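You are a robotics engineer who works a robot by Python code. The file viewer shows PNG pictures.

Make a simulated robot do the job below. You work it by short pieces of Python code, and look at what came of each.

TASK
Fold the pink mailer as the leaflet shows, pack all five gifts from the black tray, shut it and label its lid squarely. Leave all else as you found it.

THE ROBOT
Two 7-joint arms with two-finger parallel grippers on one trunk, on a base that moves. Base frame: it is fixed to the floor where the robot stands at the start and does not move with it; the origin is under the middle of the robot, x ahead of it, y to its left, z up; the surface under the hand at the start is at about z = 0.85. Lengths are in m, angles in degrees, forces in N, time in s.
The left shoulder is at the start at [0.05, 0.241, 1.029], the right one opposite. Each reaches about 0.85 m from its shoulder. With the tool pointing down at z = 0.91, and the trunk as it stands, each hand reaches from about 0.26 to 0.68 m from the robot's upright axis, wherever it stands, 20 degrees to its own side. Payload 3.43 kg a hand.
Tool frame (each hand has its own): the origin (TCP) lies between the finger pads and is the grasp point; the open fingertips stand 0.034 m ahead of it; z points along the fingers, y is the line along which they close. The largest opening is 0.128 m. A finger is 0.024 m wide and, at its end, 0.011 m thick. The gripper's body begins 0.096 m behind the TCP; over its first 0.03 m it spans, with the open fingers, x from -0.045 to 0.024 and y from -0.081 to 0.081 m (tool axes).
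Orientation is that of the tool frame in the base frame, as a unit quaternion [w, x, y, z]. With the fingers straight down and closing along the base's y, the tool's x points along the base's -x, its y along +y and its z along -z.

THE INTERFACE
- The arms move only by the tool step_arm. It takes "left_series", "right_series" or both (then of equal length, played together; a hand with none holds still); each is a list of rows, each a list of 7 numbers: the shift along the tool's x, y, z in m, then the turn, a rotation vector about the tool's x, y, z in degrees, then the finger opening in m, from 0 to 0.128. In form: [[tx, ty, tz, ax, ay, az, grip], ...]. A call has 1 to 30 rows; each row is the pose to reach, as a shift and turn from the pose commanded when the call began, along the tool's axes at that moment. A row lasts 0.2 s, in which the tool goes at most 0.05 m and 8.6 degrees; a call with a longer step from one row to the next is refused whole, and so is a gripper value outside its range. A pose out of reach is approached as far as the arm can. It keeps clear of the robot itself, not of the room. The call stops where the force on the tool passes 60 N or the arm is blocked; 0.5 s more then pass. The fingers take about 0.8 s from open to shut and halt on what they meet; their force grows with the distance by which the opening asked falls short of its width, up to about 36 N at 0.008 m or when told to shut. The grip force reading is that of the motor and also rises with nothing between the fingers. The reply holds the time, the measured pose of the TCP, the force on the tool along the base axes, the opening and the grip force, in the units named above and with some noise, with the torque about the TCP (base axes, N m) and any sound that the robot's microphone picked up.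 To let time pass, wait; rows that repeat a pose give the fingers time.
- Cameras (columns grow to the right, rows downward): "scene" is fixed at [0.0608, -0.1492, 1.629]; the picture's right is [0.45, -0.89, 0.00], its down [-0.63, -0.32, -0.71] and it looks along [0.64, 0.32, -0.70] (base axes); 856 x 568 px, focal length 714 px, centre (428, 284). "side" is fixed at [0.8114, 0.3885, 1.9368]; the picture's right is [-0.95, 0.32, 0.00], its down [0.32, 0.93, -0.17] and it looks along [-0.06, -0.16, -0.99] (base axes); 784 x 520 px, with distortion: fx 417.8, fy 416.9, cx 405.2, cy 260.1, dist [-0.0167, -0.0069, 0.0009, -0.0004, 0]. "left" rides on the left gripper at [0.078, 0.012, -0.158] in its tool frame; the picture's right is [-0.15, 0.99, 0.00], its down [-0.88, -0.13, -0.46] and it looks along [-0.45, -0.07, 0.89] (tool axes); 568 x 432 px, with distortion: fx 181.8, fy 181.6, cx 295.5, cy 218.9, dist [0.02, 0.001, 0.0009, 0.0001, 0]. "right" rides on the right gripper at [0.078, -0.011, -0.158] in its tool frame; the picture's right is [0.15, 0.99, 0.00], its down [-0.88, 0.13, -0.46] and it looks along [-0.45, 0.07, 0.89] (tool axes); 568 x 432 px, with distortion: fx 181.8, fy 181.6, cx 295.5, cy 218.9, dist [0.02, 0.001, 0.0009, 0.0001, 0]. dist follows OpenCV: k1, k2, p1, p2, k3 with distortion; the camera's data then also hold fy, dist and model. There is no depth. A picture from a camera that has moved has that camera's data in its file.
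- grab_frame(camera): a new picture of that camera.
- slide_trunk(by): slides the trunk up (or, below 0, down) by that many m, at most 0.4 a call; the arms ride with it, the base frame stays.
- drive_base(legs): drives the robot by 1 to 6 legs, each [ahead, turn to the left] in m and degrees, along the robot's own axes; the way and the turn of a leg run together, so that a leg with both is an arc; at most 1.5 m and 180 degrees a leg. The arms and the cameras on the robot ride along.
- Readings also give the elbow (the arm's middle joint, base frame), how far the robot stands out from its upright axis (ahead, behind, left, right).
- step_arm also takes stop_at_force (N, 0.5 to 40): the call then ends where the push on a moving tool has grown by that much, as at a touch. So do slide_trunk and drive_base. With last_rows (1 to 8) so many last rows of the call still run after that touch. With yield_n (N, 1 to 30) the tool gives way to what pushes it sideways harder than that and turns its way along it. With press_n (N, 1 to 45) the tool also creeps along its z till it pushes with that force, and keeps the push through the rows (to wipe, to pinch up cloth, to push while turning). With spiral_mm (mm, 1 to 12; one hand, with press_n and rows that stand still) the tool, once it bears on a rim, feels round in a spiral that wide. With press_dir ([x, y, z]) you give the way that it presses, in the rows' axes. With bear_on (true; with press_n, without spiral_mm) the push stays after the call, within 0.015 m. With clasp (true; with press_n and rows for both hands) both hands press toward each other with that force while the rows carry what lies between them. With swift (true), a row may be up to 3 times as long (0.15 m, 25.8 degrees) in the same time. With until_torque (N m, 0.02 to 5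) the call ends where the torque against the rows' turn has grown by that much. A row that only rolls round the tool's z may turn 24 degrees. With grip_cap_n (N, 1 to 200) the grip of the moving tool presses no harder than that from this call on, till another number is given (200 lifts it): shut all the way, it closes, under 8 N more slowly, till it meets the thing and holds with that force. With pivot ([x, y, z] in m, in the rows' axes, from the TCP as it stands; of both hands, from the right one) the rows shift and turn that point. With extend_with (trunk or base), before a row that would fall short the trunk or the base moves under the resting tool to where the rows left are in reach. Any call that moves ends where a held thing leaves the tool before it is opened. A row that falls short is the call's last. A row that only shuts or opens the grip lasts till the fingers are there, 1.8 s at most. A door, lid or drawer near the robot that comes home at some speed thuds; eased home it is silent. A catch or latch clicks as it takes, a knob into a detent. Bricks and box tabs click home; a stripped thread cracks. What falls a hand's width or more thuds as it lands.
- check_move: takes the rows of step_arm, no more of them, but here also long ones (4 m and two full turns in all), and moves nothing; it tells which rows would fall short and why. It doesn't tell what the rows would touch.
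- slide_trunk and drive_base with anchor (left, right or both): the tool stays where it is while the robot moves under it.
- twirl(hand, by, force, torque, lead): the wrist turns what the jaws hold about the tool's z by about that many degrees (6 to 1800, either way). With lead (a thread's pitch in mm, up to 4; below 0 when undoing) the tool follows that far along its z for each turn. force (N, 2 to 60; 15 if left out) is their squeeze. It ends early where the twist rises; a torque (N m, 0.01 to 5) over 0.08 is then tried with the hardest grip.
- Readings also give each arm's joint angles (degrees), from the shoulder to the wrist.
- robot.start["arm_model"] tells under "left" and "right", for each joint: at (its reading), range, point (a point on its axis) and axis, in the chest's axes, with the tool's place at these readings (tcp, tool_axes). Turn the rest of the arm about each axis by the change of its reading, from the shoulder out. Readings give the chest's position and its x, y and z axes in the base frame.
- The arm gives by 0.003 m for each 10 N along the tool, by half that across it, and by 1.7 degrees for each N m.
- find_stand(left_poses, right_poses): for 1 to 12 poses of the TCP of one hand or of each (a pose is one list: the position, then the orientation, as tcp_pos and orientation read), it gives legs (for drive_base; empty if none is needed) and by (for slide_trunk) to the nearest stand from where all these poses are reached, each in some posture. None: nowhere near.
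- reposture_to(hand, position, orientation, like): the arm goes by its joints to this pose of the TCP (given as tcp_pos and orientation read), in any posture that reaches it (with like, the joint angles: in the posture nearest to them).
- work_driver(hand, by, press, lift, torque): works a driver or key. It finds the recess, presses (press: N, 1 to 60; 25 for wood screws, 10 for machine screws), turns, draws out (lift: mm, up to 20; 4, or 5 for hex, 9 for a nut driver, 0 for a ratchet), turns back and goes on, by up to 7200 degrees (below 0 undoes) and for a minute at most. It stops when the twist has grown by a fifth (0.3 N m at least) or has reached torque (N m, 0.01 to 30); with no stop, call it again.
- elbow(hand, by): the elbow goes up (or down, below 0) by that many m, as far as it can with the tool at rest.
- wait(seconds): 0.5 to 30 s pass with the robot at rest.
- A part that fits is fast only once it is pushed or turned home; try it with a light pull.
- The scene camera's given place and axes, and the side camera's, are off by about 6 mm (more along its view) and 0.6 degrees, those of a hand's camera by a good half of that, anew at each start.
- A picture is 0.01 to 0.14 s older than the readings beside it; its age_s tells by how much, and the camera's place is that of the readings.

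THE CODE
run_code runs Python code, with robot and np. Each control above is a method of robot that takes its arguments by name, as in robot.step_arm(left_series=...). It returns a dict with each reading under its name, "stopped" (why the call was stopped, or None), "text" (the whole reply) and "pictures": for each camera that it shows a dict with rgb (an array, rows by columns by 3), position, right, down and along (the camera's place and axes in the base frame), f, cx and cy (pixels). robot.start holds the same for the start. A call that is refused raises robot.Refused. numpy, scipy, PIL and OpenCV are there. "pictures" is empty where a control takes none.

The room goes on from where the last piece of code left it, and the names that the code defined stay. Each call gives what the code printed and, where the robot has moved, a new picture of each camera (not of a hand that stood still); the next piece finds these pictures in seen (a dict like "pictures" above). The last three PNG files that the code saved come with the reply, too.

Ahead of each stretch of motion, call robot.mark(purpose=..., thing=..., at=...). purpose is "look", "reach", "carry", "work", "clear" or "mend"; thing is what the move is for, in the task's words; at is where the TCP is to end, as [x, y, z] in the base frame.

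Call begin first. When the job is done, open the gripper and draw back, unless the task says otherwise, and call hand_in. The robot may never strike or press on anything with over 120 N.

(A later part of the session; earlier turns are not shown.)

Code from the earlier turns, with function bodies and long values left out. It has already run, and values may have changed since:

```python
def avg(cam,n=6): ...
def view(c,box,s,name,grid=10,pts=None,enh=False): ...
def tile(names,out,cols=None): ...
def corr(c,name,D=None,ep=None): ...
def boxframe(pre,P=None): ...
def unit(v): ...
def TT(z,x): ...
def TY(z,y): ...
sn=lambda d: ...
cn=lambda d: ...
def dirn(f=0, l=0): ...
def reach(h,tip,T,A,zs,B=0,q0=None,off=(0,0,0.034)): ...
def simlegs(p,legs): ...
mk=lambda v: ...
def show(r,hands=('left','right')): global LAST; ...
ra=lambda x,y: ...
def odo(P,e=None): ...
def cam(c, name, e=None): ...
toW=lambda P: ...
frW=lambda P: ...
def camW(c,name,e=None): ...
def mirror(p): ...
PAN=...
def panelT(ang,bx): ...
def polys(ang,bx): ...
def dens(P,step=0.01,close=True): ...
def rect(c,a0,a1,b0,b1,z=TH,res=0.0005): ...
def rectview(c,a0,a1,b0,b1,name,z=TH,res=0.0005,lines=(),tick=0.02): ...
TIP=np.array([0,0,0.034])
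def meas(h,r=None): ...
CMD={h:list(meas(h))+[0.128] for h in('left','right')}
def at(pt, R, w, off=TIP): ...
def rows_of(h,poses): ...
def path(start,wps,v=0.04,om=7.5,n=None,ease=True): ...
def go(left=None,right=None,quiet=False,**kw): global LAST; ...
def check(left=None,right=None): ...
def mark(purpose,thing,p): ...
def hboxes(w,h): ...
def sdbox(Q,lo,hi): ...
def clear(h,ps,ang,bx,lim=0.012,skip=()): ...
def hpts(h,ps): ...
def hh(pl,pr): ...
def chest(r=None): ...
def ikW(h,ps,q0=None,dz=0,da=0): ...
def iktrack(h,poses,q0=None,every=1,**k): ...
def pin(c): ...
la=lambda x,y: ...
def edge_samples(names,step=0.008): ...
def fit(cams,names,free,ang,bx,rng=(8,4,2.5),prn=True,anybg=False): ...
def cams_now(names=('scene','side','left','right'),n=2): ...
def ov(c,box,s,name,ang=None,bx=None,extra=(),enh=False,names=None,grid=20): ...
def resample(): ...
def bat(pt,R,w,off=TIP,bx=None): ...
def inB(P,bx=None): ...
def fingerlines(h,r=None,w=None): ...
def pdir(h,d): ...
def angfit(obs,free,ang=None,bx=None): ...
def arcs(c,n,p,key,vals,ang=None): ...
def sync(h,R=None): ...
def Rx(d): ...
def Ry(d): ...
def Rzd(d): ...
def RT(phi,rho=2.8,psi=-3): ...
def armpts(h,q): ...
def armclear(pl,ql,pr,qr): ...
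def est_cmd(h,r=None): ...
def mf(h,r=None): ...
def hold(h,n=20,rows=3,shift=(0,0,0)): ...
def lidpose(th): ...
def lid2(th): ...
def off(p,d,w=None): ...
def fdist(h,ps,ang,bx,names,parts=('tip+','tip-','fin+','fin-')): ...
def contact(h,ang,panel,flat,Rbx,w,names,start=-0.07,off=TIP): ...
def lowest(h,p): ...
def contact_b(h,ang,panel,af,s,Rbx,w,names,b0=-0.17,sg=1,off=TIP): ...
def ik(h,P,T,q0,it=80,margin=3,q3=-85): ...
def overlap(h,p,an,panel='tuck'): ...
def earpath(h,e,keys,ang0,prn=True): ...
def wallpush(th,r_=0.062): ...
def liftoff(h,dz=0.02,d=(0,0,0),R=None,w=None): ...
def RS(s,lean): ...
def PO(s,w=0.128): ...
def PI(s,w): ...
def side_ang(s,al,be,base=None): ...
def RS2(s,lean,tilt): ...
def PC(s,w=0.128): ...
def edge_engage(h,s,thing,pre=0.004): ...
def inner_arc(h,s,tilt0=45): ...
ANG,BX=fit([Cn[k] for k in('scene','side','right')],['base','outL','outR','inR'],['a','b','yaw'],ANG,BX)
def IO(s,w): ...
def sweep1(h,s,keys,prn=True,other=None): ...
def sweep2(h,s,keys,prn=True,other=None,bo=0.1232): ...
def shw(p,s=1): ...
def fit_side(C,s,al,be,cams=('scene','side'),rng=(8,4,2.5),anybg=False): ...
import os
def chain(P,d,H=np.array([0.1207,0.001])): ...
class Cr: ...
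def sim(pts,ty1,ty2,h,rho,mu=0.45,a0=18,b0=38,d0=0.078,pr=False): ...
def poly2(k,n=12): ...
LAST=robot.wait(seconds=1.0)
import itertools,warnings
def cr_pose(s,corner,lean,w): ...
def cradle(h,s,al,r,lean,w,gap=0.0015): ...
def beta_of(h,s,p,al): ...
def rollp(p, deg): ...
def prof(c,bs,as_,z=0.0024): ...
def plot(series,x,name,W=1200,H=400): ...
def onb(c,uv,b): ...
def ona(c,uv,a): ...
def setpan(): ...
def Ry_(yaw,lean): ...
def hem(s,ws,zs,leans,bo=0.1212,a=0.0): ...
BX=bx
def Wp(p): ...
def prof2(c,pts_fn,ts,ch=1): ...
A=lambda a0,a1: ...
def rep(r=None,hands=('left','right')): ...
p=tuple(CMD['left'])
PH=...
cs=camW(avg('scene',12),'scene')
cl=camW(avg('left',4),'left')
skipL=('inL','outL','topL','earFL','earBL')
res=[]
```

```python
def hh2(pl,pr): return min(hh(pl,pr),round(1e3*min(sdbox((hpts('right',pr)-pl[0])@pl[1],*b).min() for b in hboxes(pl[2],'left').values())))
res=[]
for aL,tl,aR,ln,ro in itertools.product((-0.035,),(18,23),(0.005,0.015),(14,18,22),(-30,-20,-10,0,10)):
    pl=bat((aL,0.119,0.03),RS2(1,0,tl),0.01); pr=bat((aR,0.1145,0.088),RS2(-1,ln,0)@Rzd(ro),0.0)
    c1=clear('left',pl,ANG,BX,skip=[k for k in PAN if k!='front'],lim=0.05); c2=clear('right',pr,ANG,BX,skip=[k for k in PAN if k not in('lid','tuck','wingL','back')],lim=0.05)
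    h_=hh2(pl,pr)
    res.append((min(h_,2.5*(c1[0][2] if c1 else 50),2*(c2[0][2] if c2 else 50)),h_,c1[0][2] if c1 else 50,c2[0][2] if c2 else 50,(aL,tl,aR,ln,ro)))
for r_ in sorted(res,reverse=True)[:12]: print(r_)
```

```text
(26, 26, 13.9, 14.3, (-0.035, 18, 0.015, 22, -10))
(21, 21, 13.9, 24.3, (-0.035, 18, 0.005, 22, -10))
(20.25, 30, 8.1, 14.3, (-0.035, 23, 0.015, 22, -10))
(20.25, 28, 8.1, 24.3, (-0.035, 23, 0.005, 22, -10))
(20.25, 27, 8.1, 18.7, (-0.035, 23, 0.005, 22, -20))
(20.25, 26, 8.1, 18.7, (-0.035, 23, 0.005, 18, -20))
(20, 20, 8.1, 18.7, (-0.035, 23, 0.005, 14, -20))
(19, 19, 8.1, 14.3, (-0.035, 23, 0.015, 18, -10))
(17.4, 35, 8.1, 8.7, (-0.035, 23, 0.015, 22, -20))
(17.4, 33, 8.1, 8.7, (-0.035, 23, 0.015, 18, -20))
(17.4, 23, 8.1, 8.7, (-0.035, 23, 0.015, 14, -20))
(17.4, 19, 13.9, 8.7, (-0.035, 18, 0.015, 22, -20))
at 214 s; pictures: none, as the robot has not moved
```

```python
pl=bat((-0.035,0.119,0.034),RS2(1,0,21),0.019)
PL=path(CMD['left'],[pl],v=0.015,om=5.5)+[off(pl,(0,0,0),0.0)]*2+[off(pl,(0,0,-0.004),0.0),off(pl,(0,0,-0.008),0.0)]
mark('work','left inner wall of the mailer',pl)
go(left=PL,grip_cap_n=20)
pr=bat((0.008,0.1145,0.098),RS2(-1,18,0)@Rzd(-20),0.0)
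Pm,Rm=meas('right'); F=mf('right'); st=[Pm-F*0.00055,CMD['right'][1],0.062]
wps=[(Pm+[0,0,0.006],st[1],0.062),bat((-0.004,-0.10,0.112),Ry_(72,8),0.05),bat((0.0,-0.03,0.125),Ry_(25,15),0.02),bat((0.006,0.06,0.122),RS2(-1,18,0)@Rzd(-14),0.0),pr]
PR=path(st,wps,v=0.04); plm=(*meas('left'),0.009); q=LAST['right_joint angles']
for p in PR:
    q,e,eo,el=ikW('right',p,q); print((inB(p[0]+p[1]@TIP)*1e3).round(),round(p[2]*1e3),round(e*1e3),clear('right',p,ANG,BX,lim=0.02,skip=('base',))[:2],hh2(plm,p),armclear(plm,LAST['left_joint angles'],p,q))
```

```text
t 217.5 stopped: None
  left tip [-43.8 115.2  34. ] F [-3.   2.8 14.6] M [0.38 0.37 0.11] w 0.0081 20.0 dev [ 1.9 -0.8 -0.1] [-0.2 -0.3  0.4] q [ 113   38 -109  123  -99   74  -94]
  > right_still pressing with: 28
[  -4. -116.   74.] 62 0 [('earFR', 'tip-', -5.9), ('earBR', 'tip+', -5.6)] 85 (85, 201, 182, 129)
[  -3. -114.   93.] 60 0 [('wingR', 'body', -1.9), ('lid', 'body', 0.5)] 97 (97, 207, 192, 128)
[  -4. -107.  107.] 54 0 [('lid', 'body', 0.4), ('tuck', 'body', 1.3)] 108 (108, 212, 194, 126)
[ -4. -98. 113.] 49 0 [('tuck', 'body', -1.5), ('lid', 'body', 2.6)] 114 (114, 212, 194, 127)
[ -3. -90. 116.] 44 0 [('tuck', 'body', -0.7), ('lid', 'body', 8.1)] 110 (110, 210, 191, 125)
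[ -3. -80. 119.] 40 0 [('tuck', 'body', 1.8), ('lid', 'body', 13.4)] 105 (105, 206, 187, 120)
[ -2. -70. 121.] 35 0 [('tuck', 'body', 5.3), ('lid', 'body', 18.6)] 102 (102, 203, 183, 115)
[ -1. -58. 123.] 30 0 [('tuck', 'body', 9.8)] 99 (99, 198, 178, 111)
[ -1. -46. 124.] 26 0 [('tuck', 'body', 15.2)] 88 (88, 193, 173, 109)
[ -0. -33. 125.] 21 0 [] 77 (77, 187, 167, 107)
[  1. -20. 125.] 17 0 [] 68 (68, 179, 159, 105)
[  2.  -6. 125.] 13 0 [] 60 (60, 170, 150, 103)
[  3.  10. 124.] 9 0 [] 54 (54, 161, 140, 91)
[  4.  27. 124.] 6 0 [] 50 (50, 150, 129, 77)
[  5.  48. 123.] 2 0 [] 44 (44, 137, 117, 63)
[  7.  75. 118.] 0 0 [('tuck', 'wrist', 19.1)] 36 (36, 120, 100, 52)
[  8. 104. 103.] 0 0 [('tuck', 'wrist', 16.5), ('topL', 'tip+', 17.9)] 28 (28, 98, 82, 47)
[  8. 114.  98.] 0 0 [('topL', 'tip+', 9.9), ('topL', 'tip-', 9.9)] 25 (26, 91, 76, 46)
at 218 s; pictures: scene, left, side
```

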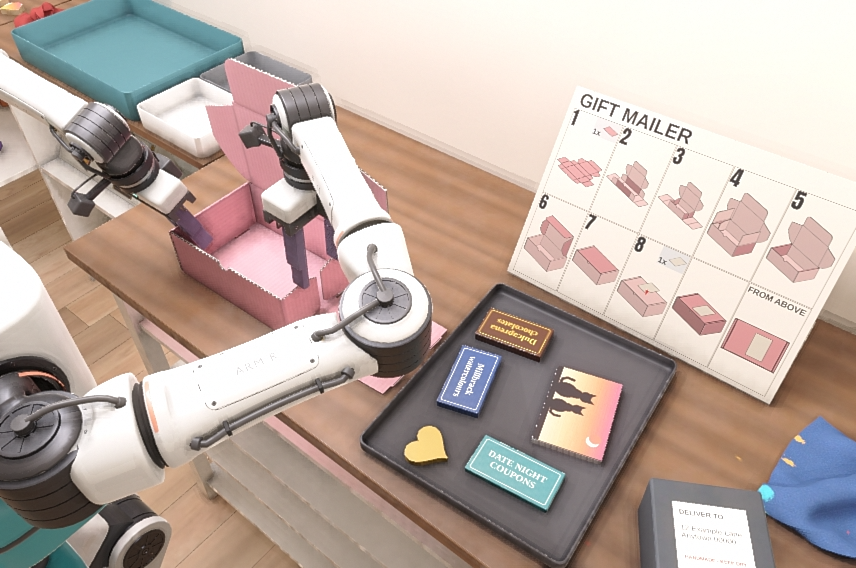

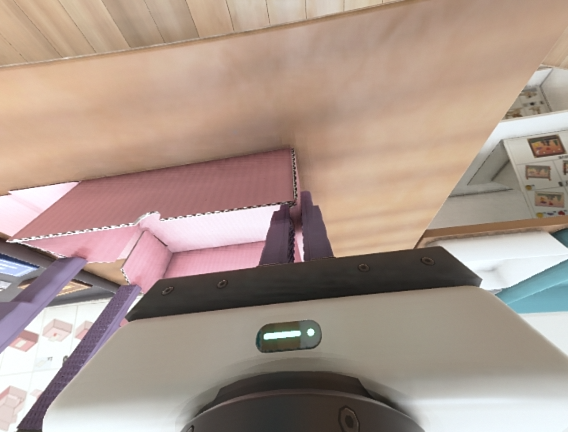

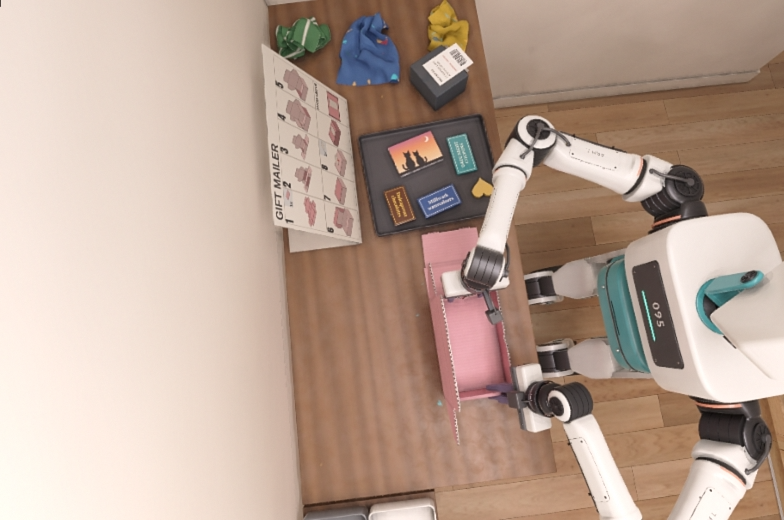

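```python
wps=[(Pm+[-0.002,0,0.006],st[1],0.062),bat((-0.017,-0.10,0.112),Ry_(72,8),0.05),bat((-0.012,-0.03,0.125),Ry_(25,15),0.02),bat((0.002,0.06,0.122),RS2(-1,18,0)@Rzd(-14),0.0),pr]
PR=path(st,wps,v=0.04); CMD['right']=st
mark('reach','top of the left side wall',pr)
r=robot.check_move(right_series=rows_of('right',PR)); print(r['text'])
if 'every row' in r['text']:
    go(right=PR); rep(hands=('left',))
    C=cams_now(['scene','side','left','right'],3)
    an,bx=fit([C['scene'],C['side']],['outR','inR','front'],['a','b','yaw','front'],ANG,BX,rng=(6,4,2.5))
    ov(C['right'],(180,100,420,300),4,'a.png',bx=bx,extra=fingerlines('right'),names=['outL','topL','inL'])
```

```text
every row is in reach
t 222.2 stopped: None
  right tip [  0.5 108.4 102.6] F [0.  0.  0.3] M [ 0.04  0.01 -0.02] w 0.0 28.0 dev [ 1.3 -2.7  4.5] [ 0.7 -0.6 -0. ] q [  92    0  -73   67  -88   89 -132]
t 222.2 stopped: None
  left tip [-42.8 114.5  32.6] F [-3.3  1.8 15.5] M [0.29 0.19 0.05] w 0.008 19.8 dev [ 3.1 -0.8 -2. ] [-0.4 -0.3  0.1] q [ 113   38 -109  123  -99   74  -94]
fit {'a': -10.25, 'b': -3.25, 'yaw': 1.41, 'front': 94.04} n [35, 28] med res 0.31
at 222 s; pictures: scene, right, side, a.png
```

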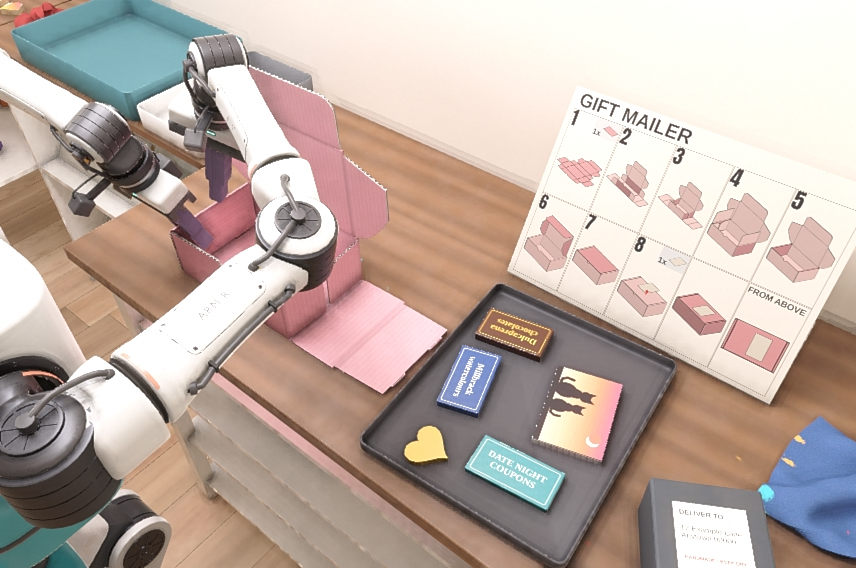

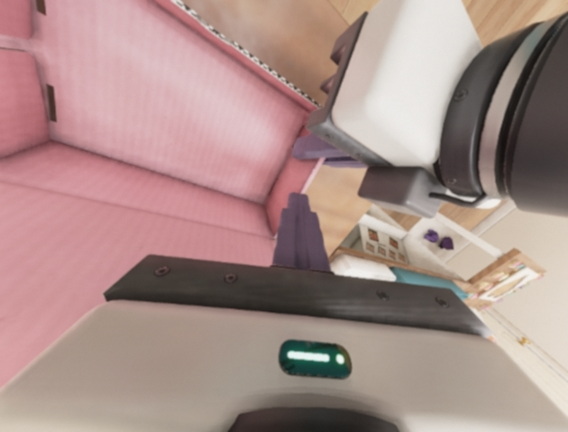

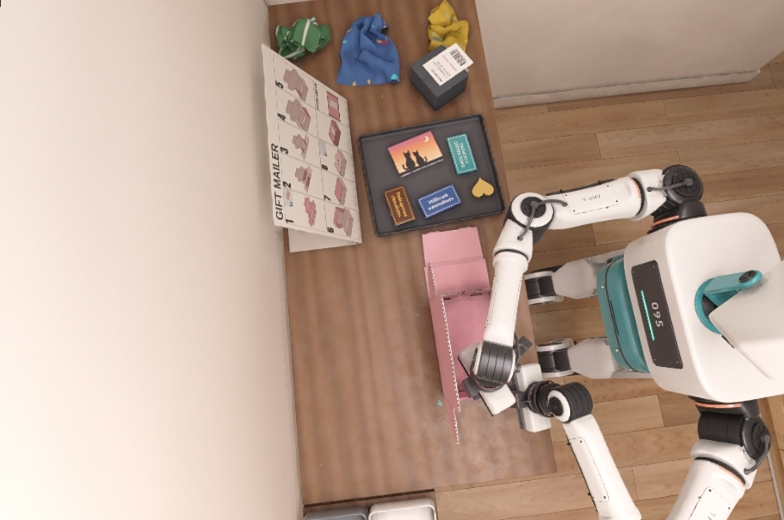

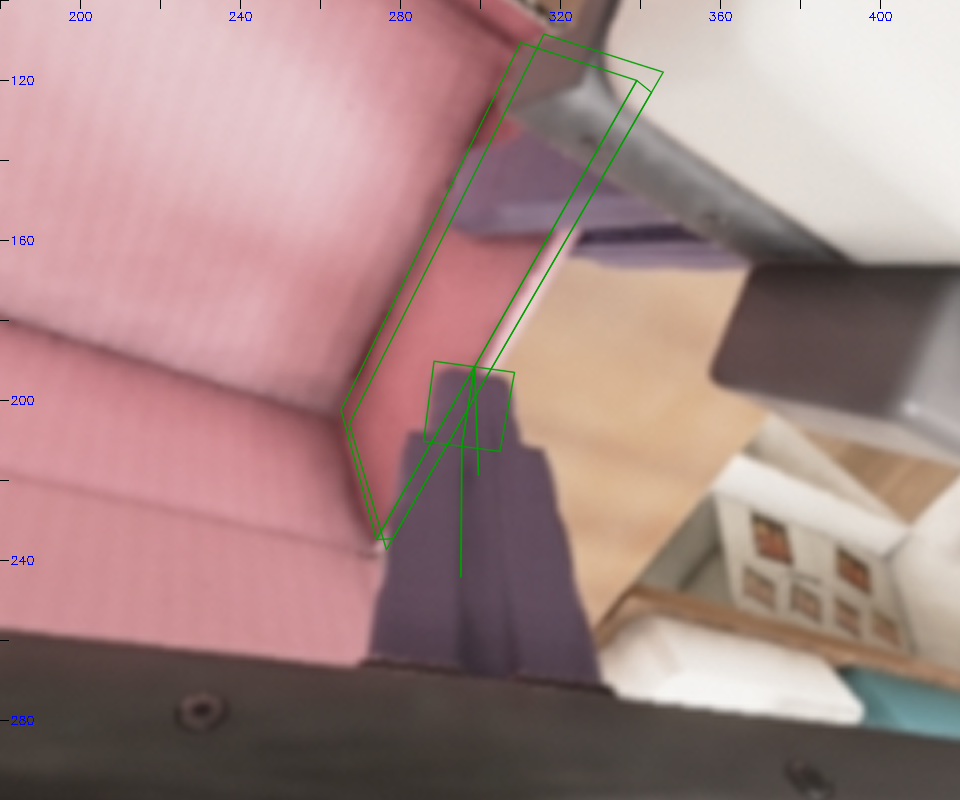

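```python
BX=[(BX[0]+bx[0])/2,bx[1],bx[2]]
sync('right')
p=bat((0.008,0.116,0.090),RS2(-1,18,0)@Rzd(-20),0.0)
mark('work','top of the left side wall',p)
go(right=path(CMD['right'],[p],v=0.006,ease=False),quiet=True)
go(right=[tuple(CMD['right'])]*4,press_n=35,press_dir=pdir('right',(0,sn(8),-cn(8))),bear_on=True,quiet=True); rep()
Pm,Rm=meas('right'); print(inB(Pm+Rm@TIP)*1e3)
```

```text
t 224.2 stopped: None
  left tip [-42.7 115.   32.5] F [-0.9  7.2 13.4] M [-0.09  0.08  0.11] w 0.0081 20.7 dev [ 2.4 -1.7 -1.2] [-0.5 -0.3  0.1] q [ 112   38 -109  123  -99   74  -94]
  right tip [ -2.6 116.6  87.7] F [-1.5 -8.2 32.1] M [0.06 0.28 0.08] w 0.0 28.2 dev [0. 0. 0.] [ 1.6 -1.   0. ] q [  90    0  -74   68  -89   86 -132]
  > left_mean force: [-0.99, 4.76, 14.0]
  > right_mean force: [-1.91, -3.49, 16.71]
  > right_still pressing with: 35
[  8.98456361 119.71156128  87.67407804]
at 224 s; pictures: scene, right, side
```

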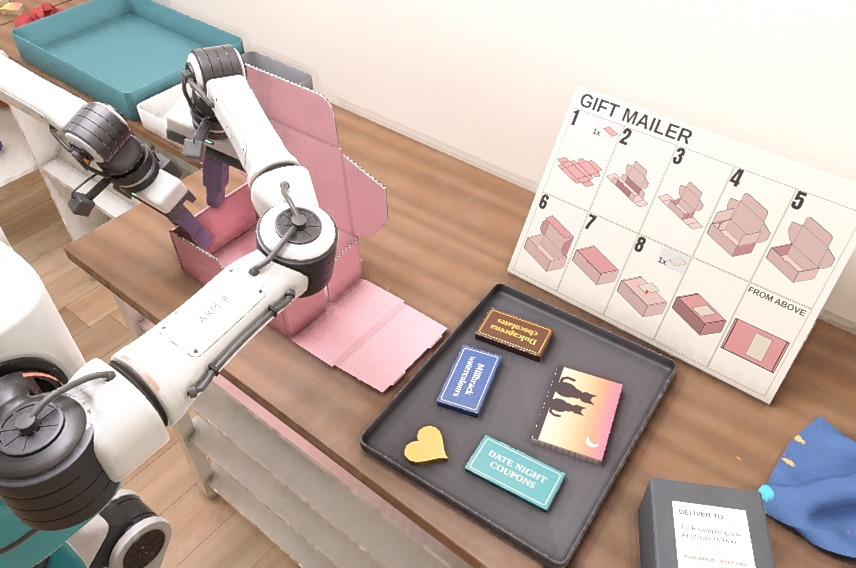

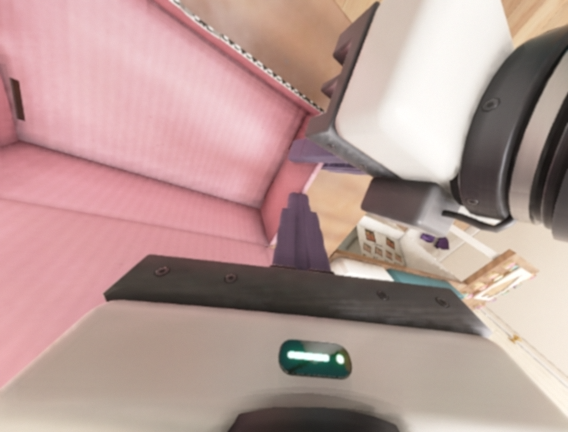

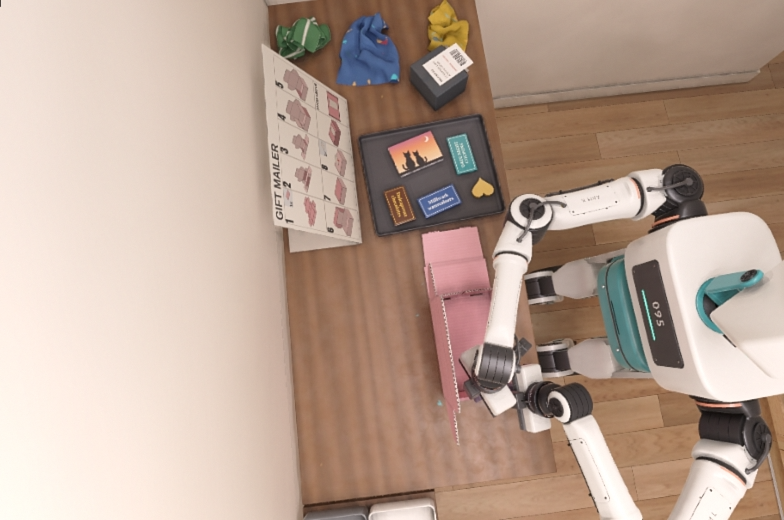

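```python
print(LAST['text'][-600:])
cs=camW(avg('scene',12),'scene'); cr=camW(avg('right',12),'right'); cl=camW(avg('left',8),'left')
view(cs,(180,185,270,275),8,'a.png'); view(cr,(245,100,335,250),6,'b.png',enh=2.5); view(cl,(255,140,335,270),6,'c.png',enh=2)
tile(['a.png','b.png','c.png'],'d.png',3)
for f in 'abc': os.remove(f+'.png')
view(cr,(0,60,80,160),8,'e.png',enh=1)
```

```text
rce: [-1.91, -3.49, 16.71]
right_still pressing with: 35
right_torque: [0.11, 0.26, 0.08]
right_width: 0.0
right_finger_force: 28.2
right_joint angles: [90.5, -0.1, -74.1, 68.0, -88.9, 86.5, -132.2]
right_elbow: [0.5337, 0.2543, 1.1181]
right joints allow a turn about the tool's z of: [300.0, -40.0]
trunk travel left (down, up): [-0.279, 0.122]
robot x, y, heading: [0.2223, 0.5334, -10.3]
stands out: [0.536, 0.28, 0.484, 0.297]
chest position: [0.2167, 0.5334, 1.1092]
chest axes: [[0.9839, -0.1785, 0.0037], [0.1785, 0.9839, 0.0011], [-0.0038, -0.0004, 1.0]]
stops so far: 1, the hardest at 62 N
at 224 s; pictures: d.png, e.png
```

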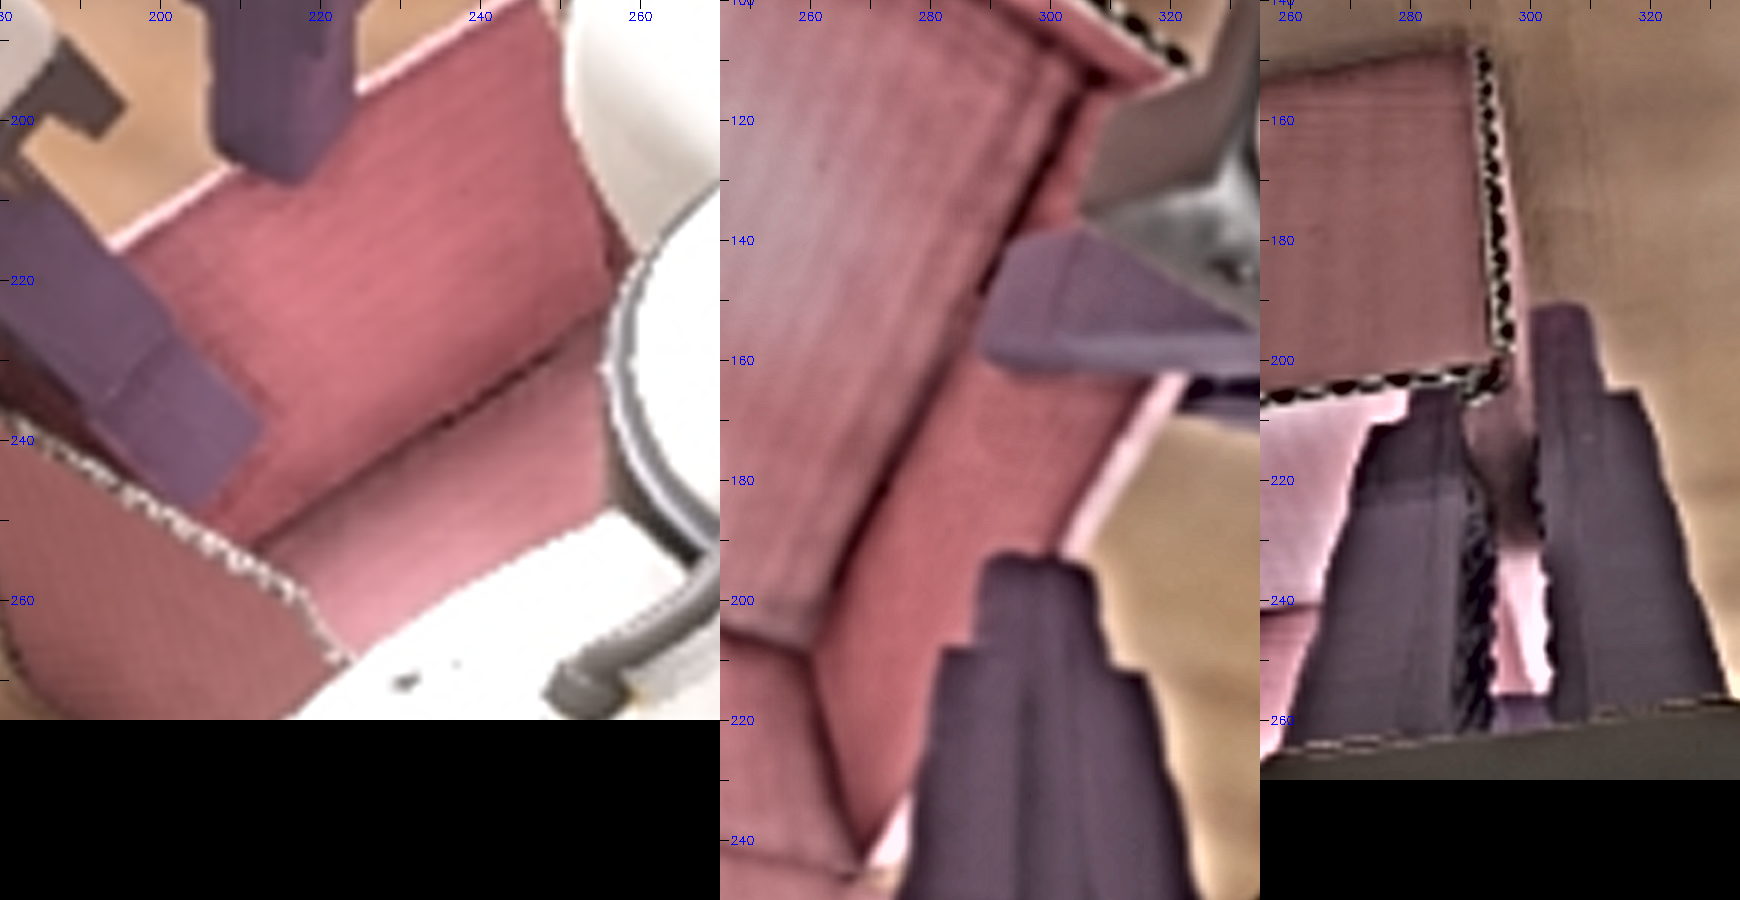

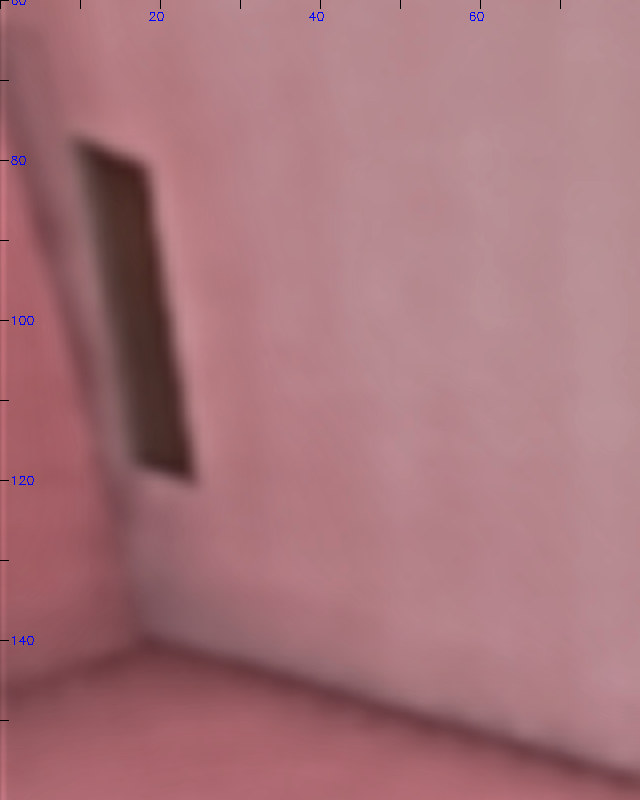

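```python
go(left=[tuple(CMD['left'])]*3,grip_cap_n=200,quiet=True); rep()
cs=camW(avg('scene',12),'scene'); cr=camW(avg('right',8),'right')
view(cs,(180,185,270,275),8,'a.png'); view(cr,(245,100,335,250),4.8,'b.png',enh=2.5)
tile(['a.png','b.png'],'d.png',3)
for f in 'ab': os.remove(f+'.png')
```

```text
t 224.9 stopped: None
  left tip [-43.2 114.6  32.1] F [ 0.6  5.3 12.8] M [-0.    0.11  0.05] w 0.0082 21.0 dev [ 0.9 -3.2 -1.2] [-0.5 -0.3 -0. ] q [ 112   38 -109  123  -99   73  -94]
  right tip [ -2.7 116.9  87.4] F [-1.5 -6.5 32.4] M [0.1  0.27 0.06] w 0.0 28.1 dev [ 0.  -0.2 -0.4] [ 1.8 -0.8  0. ] q [  90    0  -74   68  -89   86 -132]
  > left_mean force: [1.06, 6.5, 13.25]
  > right_mean force: [-2.89, -7.09, 32.3]
  > right_still pressing with: 35
at 225 s; pictures: scene, side, d.png
```

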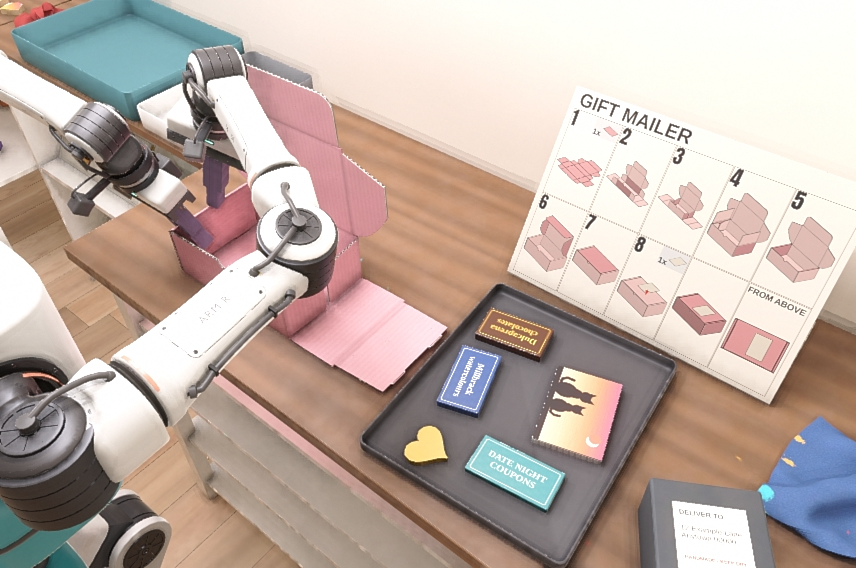

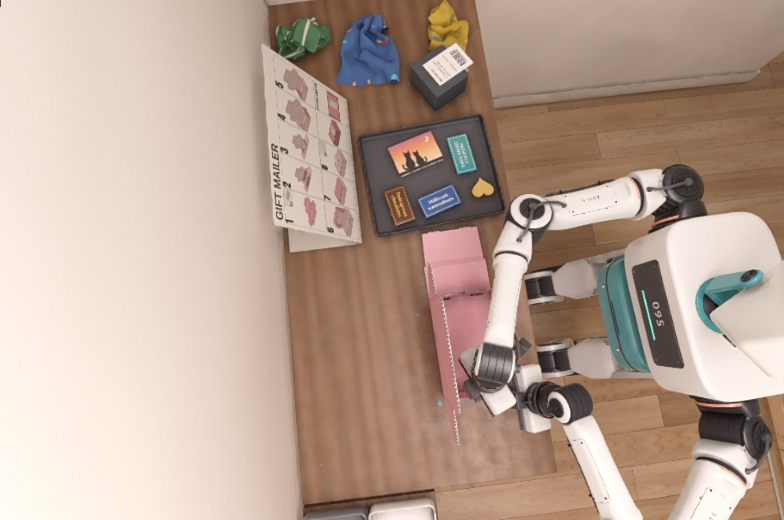

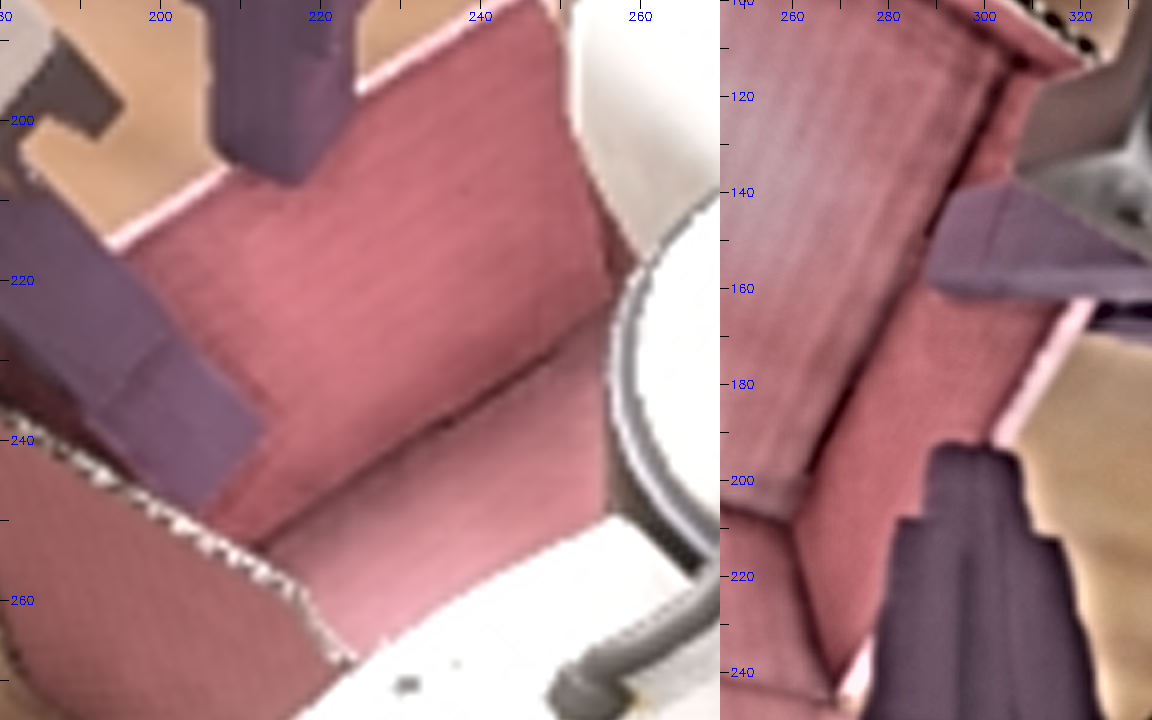

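```python
C=cams_now(['scene','side'],4)
an,bx=fit([C['scene'],C['side']],['outR','inR'],['a','b','yaw'],ANG,BX,rng=(4,2.5))
bs=np.arange(0.10,0.14,0.0002)
def Az(a0,a1,z): return lambda b:np.c_[np.linspace(a0,a1,30),np.full(30,b),np.full(30,z)]
plot([prof2(cs,Az(-0.035,-0.012,0.0855),bs),prof2(cs,Az(0.035,0.07,0.0855),bs),prof2(cr,Az(-0.022,-0.008,0.0855),bs)],bs*1e3,'a.png',H=300)
y=[prof2(cs,Az(0.032,0.052,0.003),bs),prof2(cs,Az(-0.01,0.02,0.003),bs),prof2(cr,Az(0.032,0.052,0.003),bs),prof2(cr,Az(-0.01,0.02,0.003),bs)]
plot(y,bs*1e3,'b.png',H=300); tile(['a.png','b.png'],'d.png',1)
for f in 'ab': os.remove(f+'.png')
for k in y: print(k[::5][5:22].round())
print(inB(cs['position']),inB(cr['position']))
```

```text
fit {'a': -10.36, 'b': -0.68, 'yaw': 2.02} n [28, 28] med res 0.88
[90. 88. 88. 87. 83. 73. 59. 50. 51. 59. 70. 76. 78. 78. 77. 78. 79.]
[94. 90. 87. 85. 83. 79. 74. 68. 64. 62. 66. 74. 82. 86. 87. 87. 88.]
[115. 113. 110. 106. 101.  95.  86.  75.  63.  56.  59.  68.  76.  82.
  86.  90.  94.]
[120. 118. 115. 112. 108. 102.  95.  88.  82.  78.  78.  82.  87.  92.
  97. 100. 104.]
[-0.50305116 -0.70880675  0.78328961] [-0.060969    0.02012813  0.25248022]
at 225 s; pictures: d.png
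```

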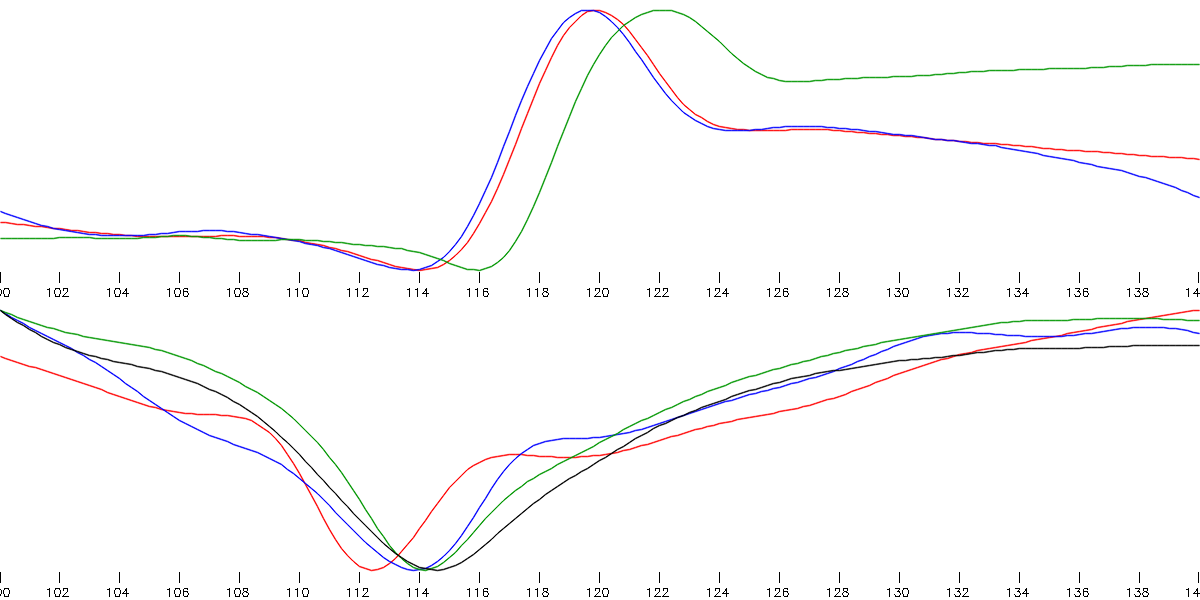

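```python
p=tuple(CMD['left'])
go(left=[off(p,(0,0,0.002)),off(p,(0,0,0.004)),off(p,(0,0,0.006)),off(p,(0,0,0.006)),off(p,(0,0,0.006))],grip_cap_n=5,quiet=True); rep()
def look_wall():
    global cs,cr
    cs=camW(avg('scene',12),'scene'); cr=camW(avg('right',8),'right')
    plot([prof2(cs,Az(-0.035,-0.012,0.0855),bs),prof2(cs,Az(0.035,0.07,0.0855),bs),prof2(cr,Az(-0.022,-0.008,0.0855),bs)],bs*1e3,'a.png',H=250)
    y=[prof2(cs,Az(0.032,0.052,0.003),bs),prof2(cs,Az(-0.01,0.02,0.003),bs),prof2(cr,Az(0.032,0.052,0.003),bs),prof2(cr,Az(-0.01,0.02,0.003),bs)]
    plot(y,bs*1e3,'b.png',H=250); view(cs,(170,185,290,265),7,'c.png'); tile(['a.png','b.png','c.png'],'d.png',1)
    for f in 'abc': os.remove(f+'.png')
    for k in y[:2]: print(k[::5][5:22].round())
look_wall()
```

```text
t 226.1 stopped: None
  left tip [-43.2 114.7  32.1] F [1.5 5.3 0.1] M [-0.13 -0.11  0.09] w 0.0082 20.0 dev [ 0.2 -1.8 -0.3] [-0.7 -0.5 -0.1] q [ 112   39 -109  124  -99   73  -94]
  right tip [ -2.5 117.2  87.3] F [-3.  -5.7 34.3] M [0.12 0.31 0.09] w 0.0 28.4 dev [ 1.  -0.1 -1. ] [ 1.9 -0.8  0.2] q [  90    0  -74   68  -89   86 -132]
  > left_mean force: [1.88, 4.13, 0.43]
  > right_mean force: [-4.36, -6.57, 33.18]
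  > right_still pressing with: 35
[90. 88. 88. 87. 83. 74. 59. 49. 50. 58. 68. 75. 77. 76. 76. 77. 79.]
[96. 92. 89. 87. 84. 81. 76. 70. 66. 64. 67. 74. 81. 85. 86. 86. 87.]
at 226 s; pictures: scene, side, d.png
```

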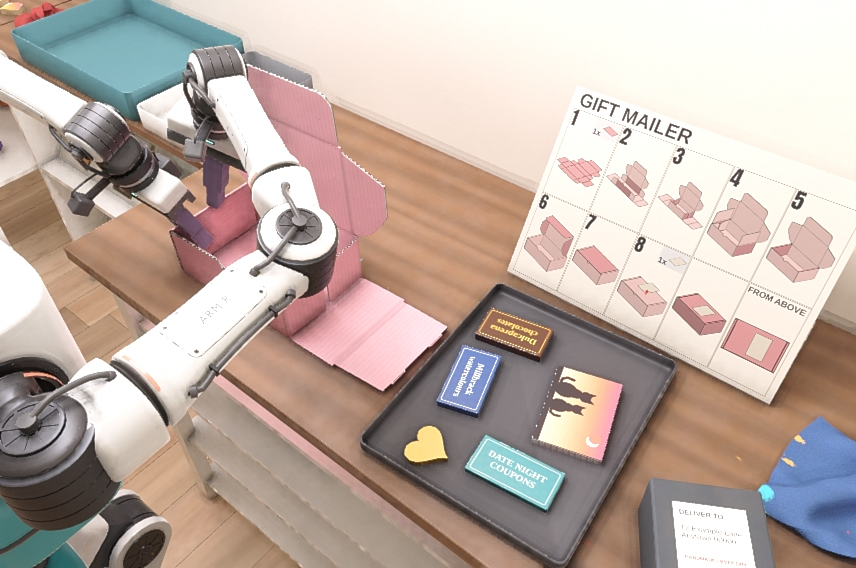

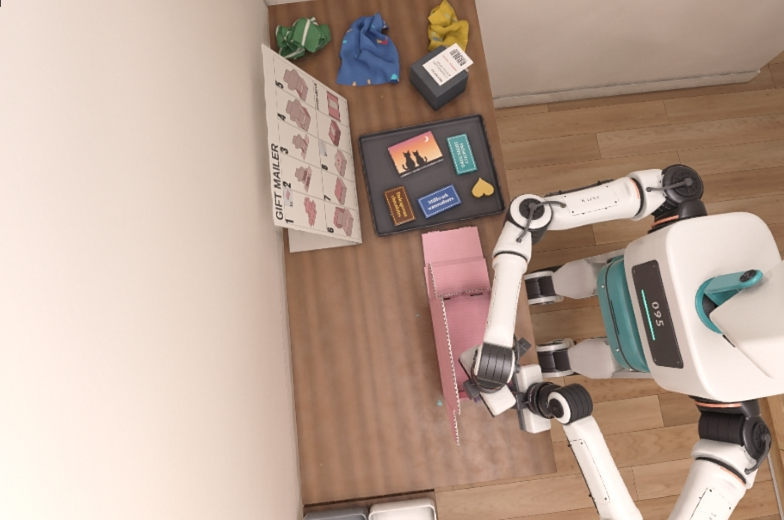

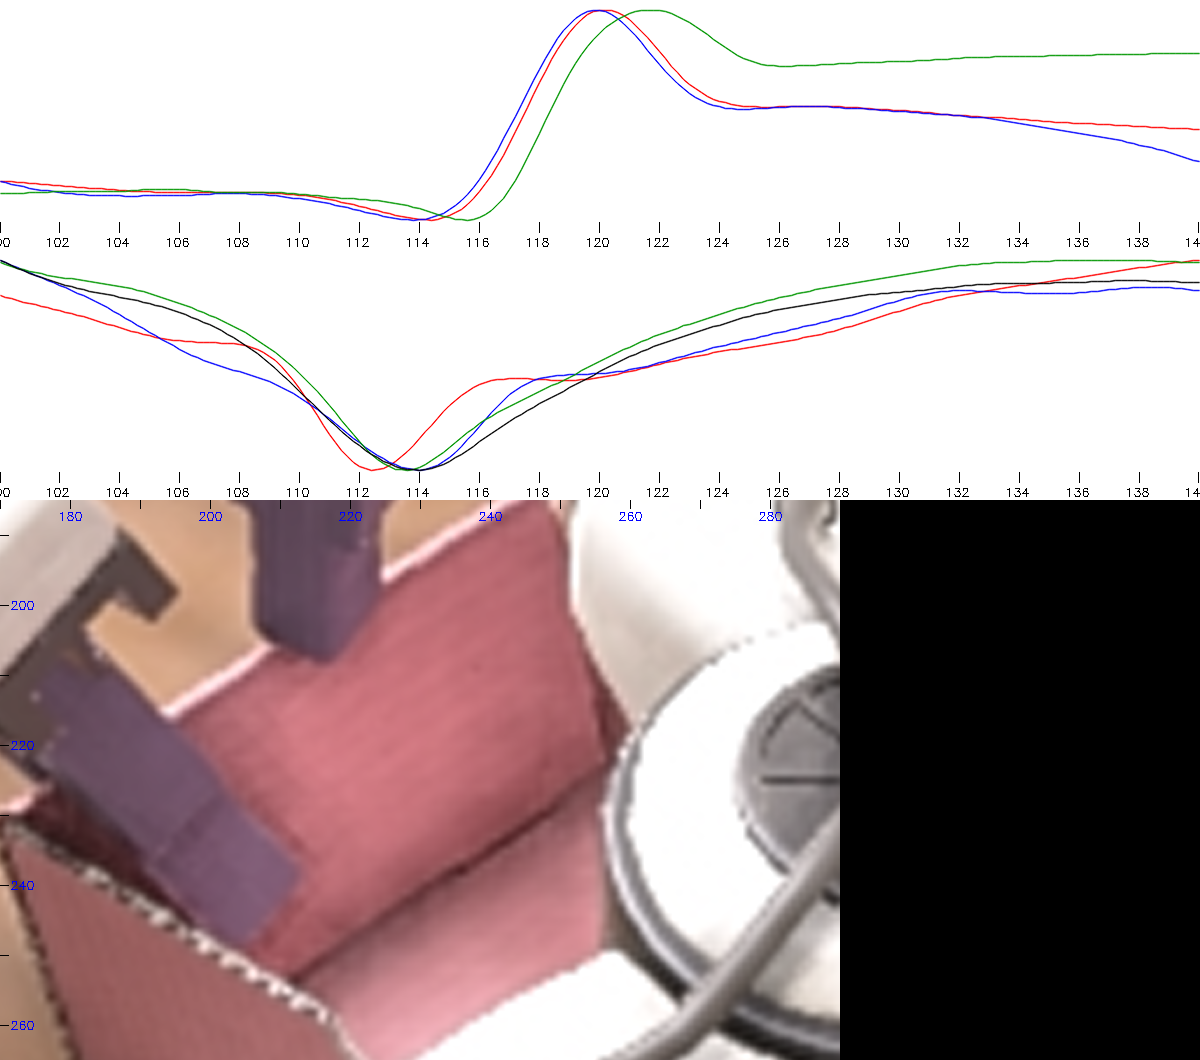

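```python
p=tuple(CMD['left'])
go(right=[tuple(CMD['right'])]*3,press_n=45,press_dir=pdir('right',(0,0,-1)),bear_on=True,quiet=True); rep(hands=('right',))
go(left=[off(p,(-0.0006*i,0.0005*i,-0.004*i)) for i in(1,2,3,4,4)],quiet=True); rep()
look_wall()
```

```text
t 226.9 stopped: None
  right tip [ -2.6 117.5  87.3] F [-2.8 -9.2 43.4] M [0.18 0.48 0.12] w 0.0 27.9 dev [0. 0. 0.] [ 2.1 -0.8  0.2] q [  90    0  -74   68  -89   86 -132]
  > left_mean force: [3.05, 4.63, -0.51]
  > right_mean force: [-4.66, -7.95, 39.94]
  > right_still pressing with: 45
t 228.7 stopped: None
  left tip [-44.3 115.3  21.8] F [-0.1  3.8  5. ] M [-0.25 -0.07  0.  ] w 0.0099 5.2 dev [ 2.1 -2.5  2.9] [-1.1 -0.5 -0.3] q [ 111   39 -110  124 -102   72  -93]
  right tip [ -3.5 115.4  84.5] F [-0.9 -8.5 42.5] M [0.19 0.41 0.07] w 0.0 29.0 dev [-2.  -2.6 -2.3] [ 2.3 -0.8  0. ] q [  90    0  -74   68  -89   86 -132]
  > right_still pressing with: 45
  > heard: click, click
[97. 96. 95. 94. 91. 84. 73. 63. 58. 59. 64. 70. 73. 74. 75. 76. 77.]
[102. 100.  99.  98.  97.  94.  89.  81.  73.  70.  71.  75.  79.  82.
  83.  85.  86.]
at 229 s; pictures: scene, right, left, side, d.png
```

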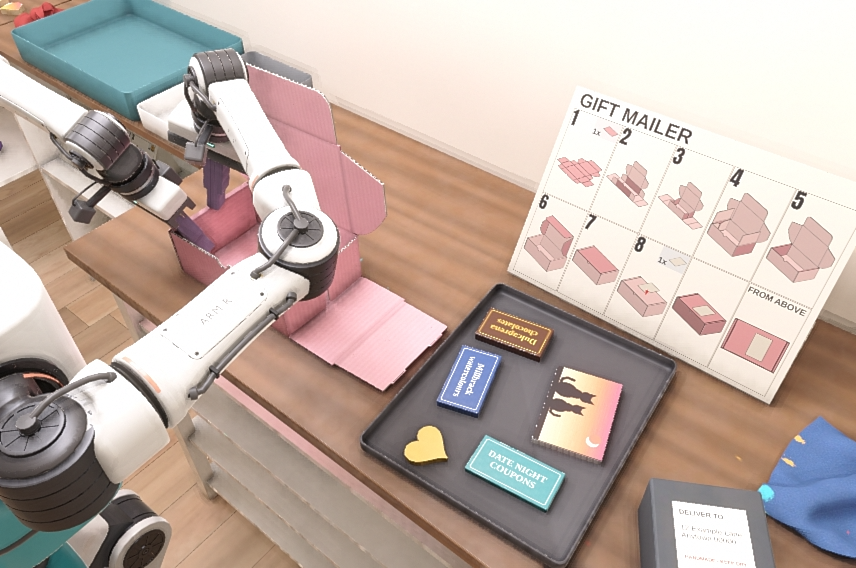

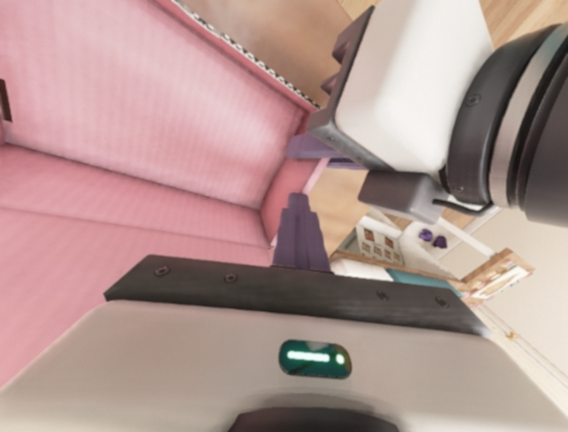

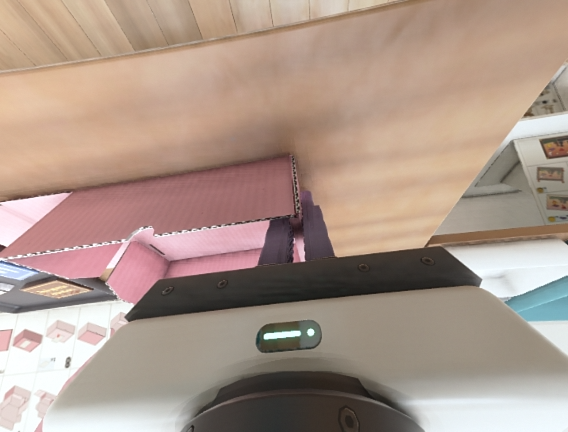

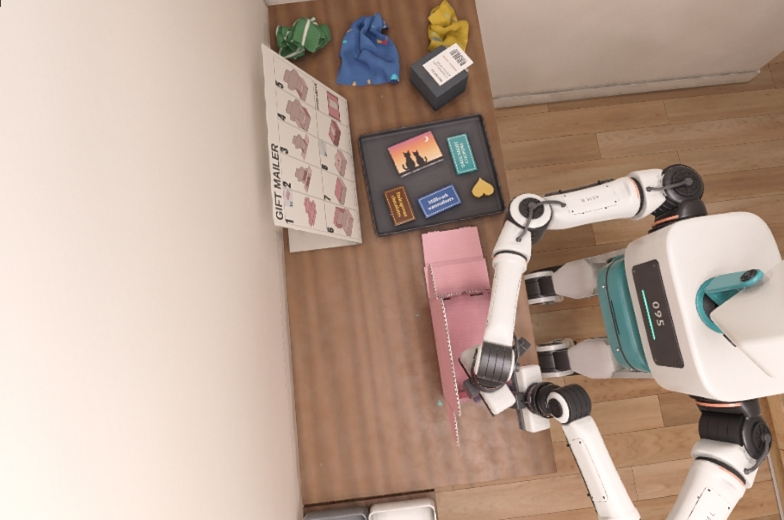

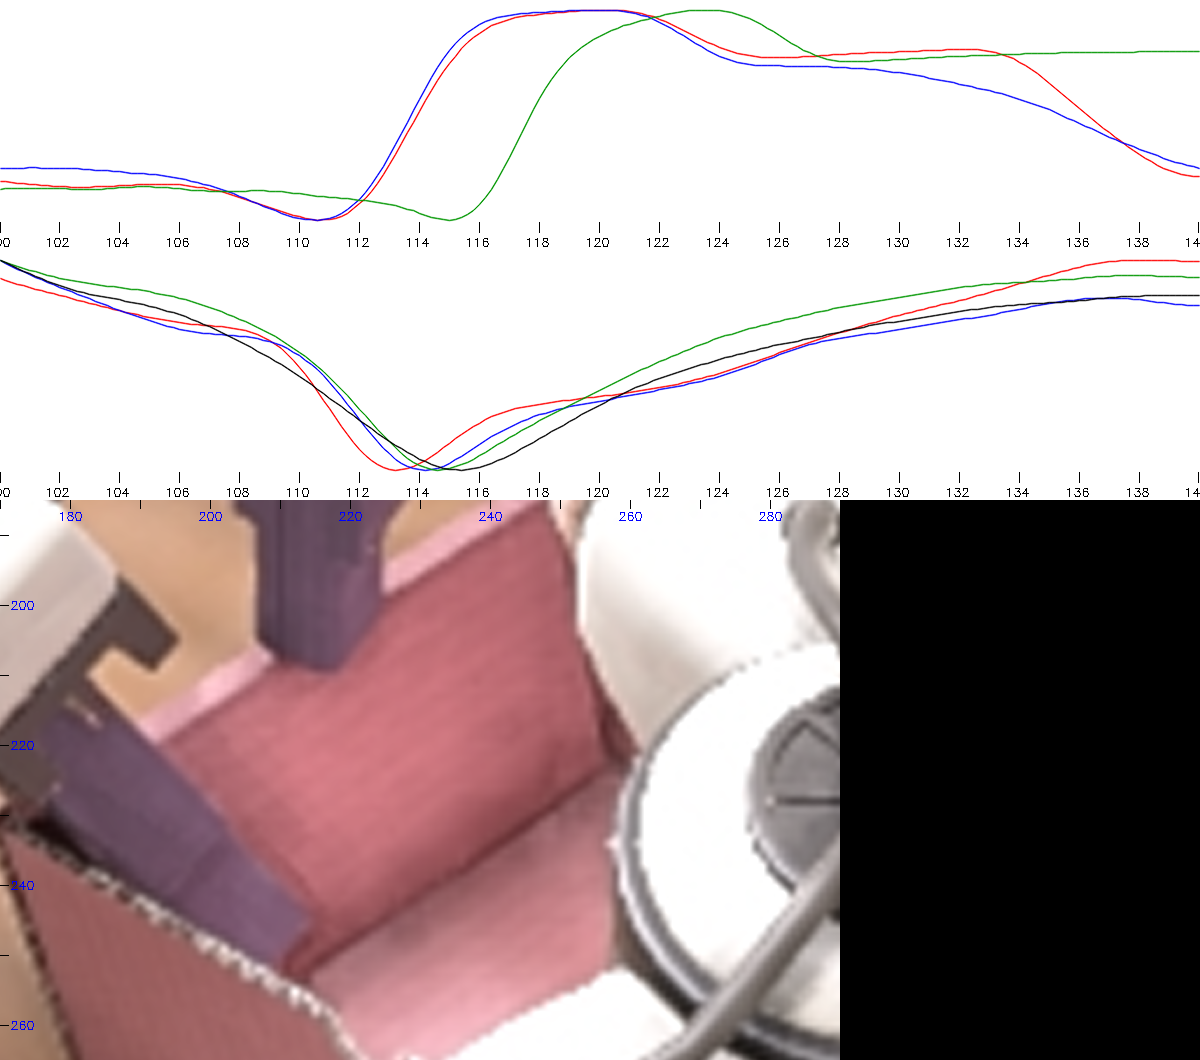

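```python
ANG.update({'outL':90,'topL':90,'inL':90})
cs=camW(avg('scene',12),'scene'); cd=camW(avg('side',12),'side')
view(cs,(390,290,640,530),5,'a.png',grid=10)
view(cd,(370,115,510,235),9,'b.png',grid=5)
```

```text
at 229 s; pictures: a.png, b.png
```

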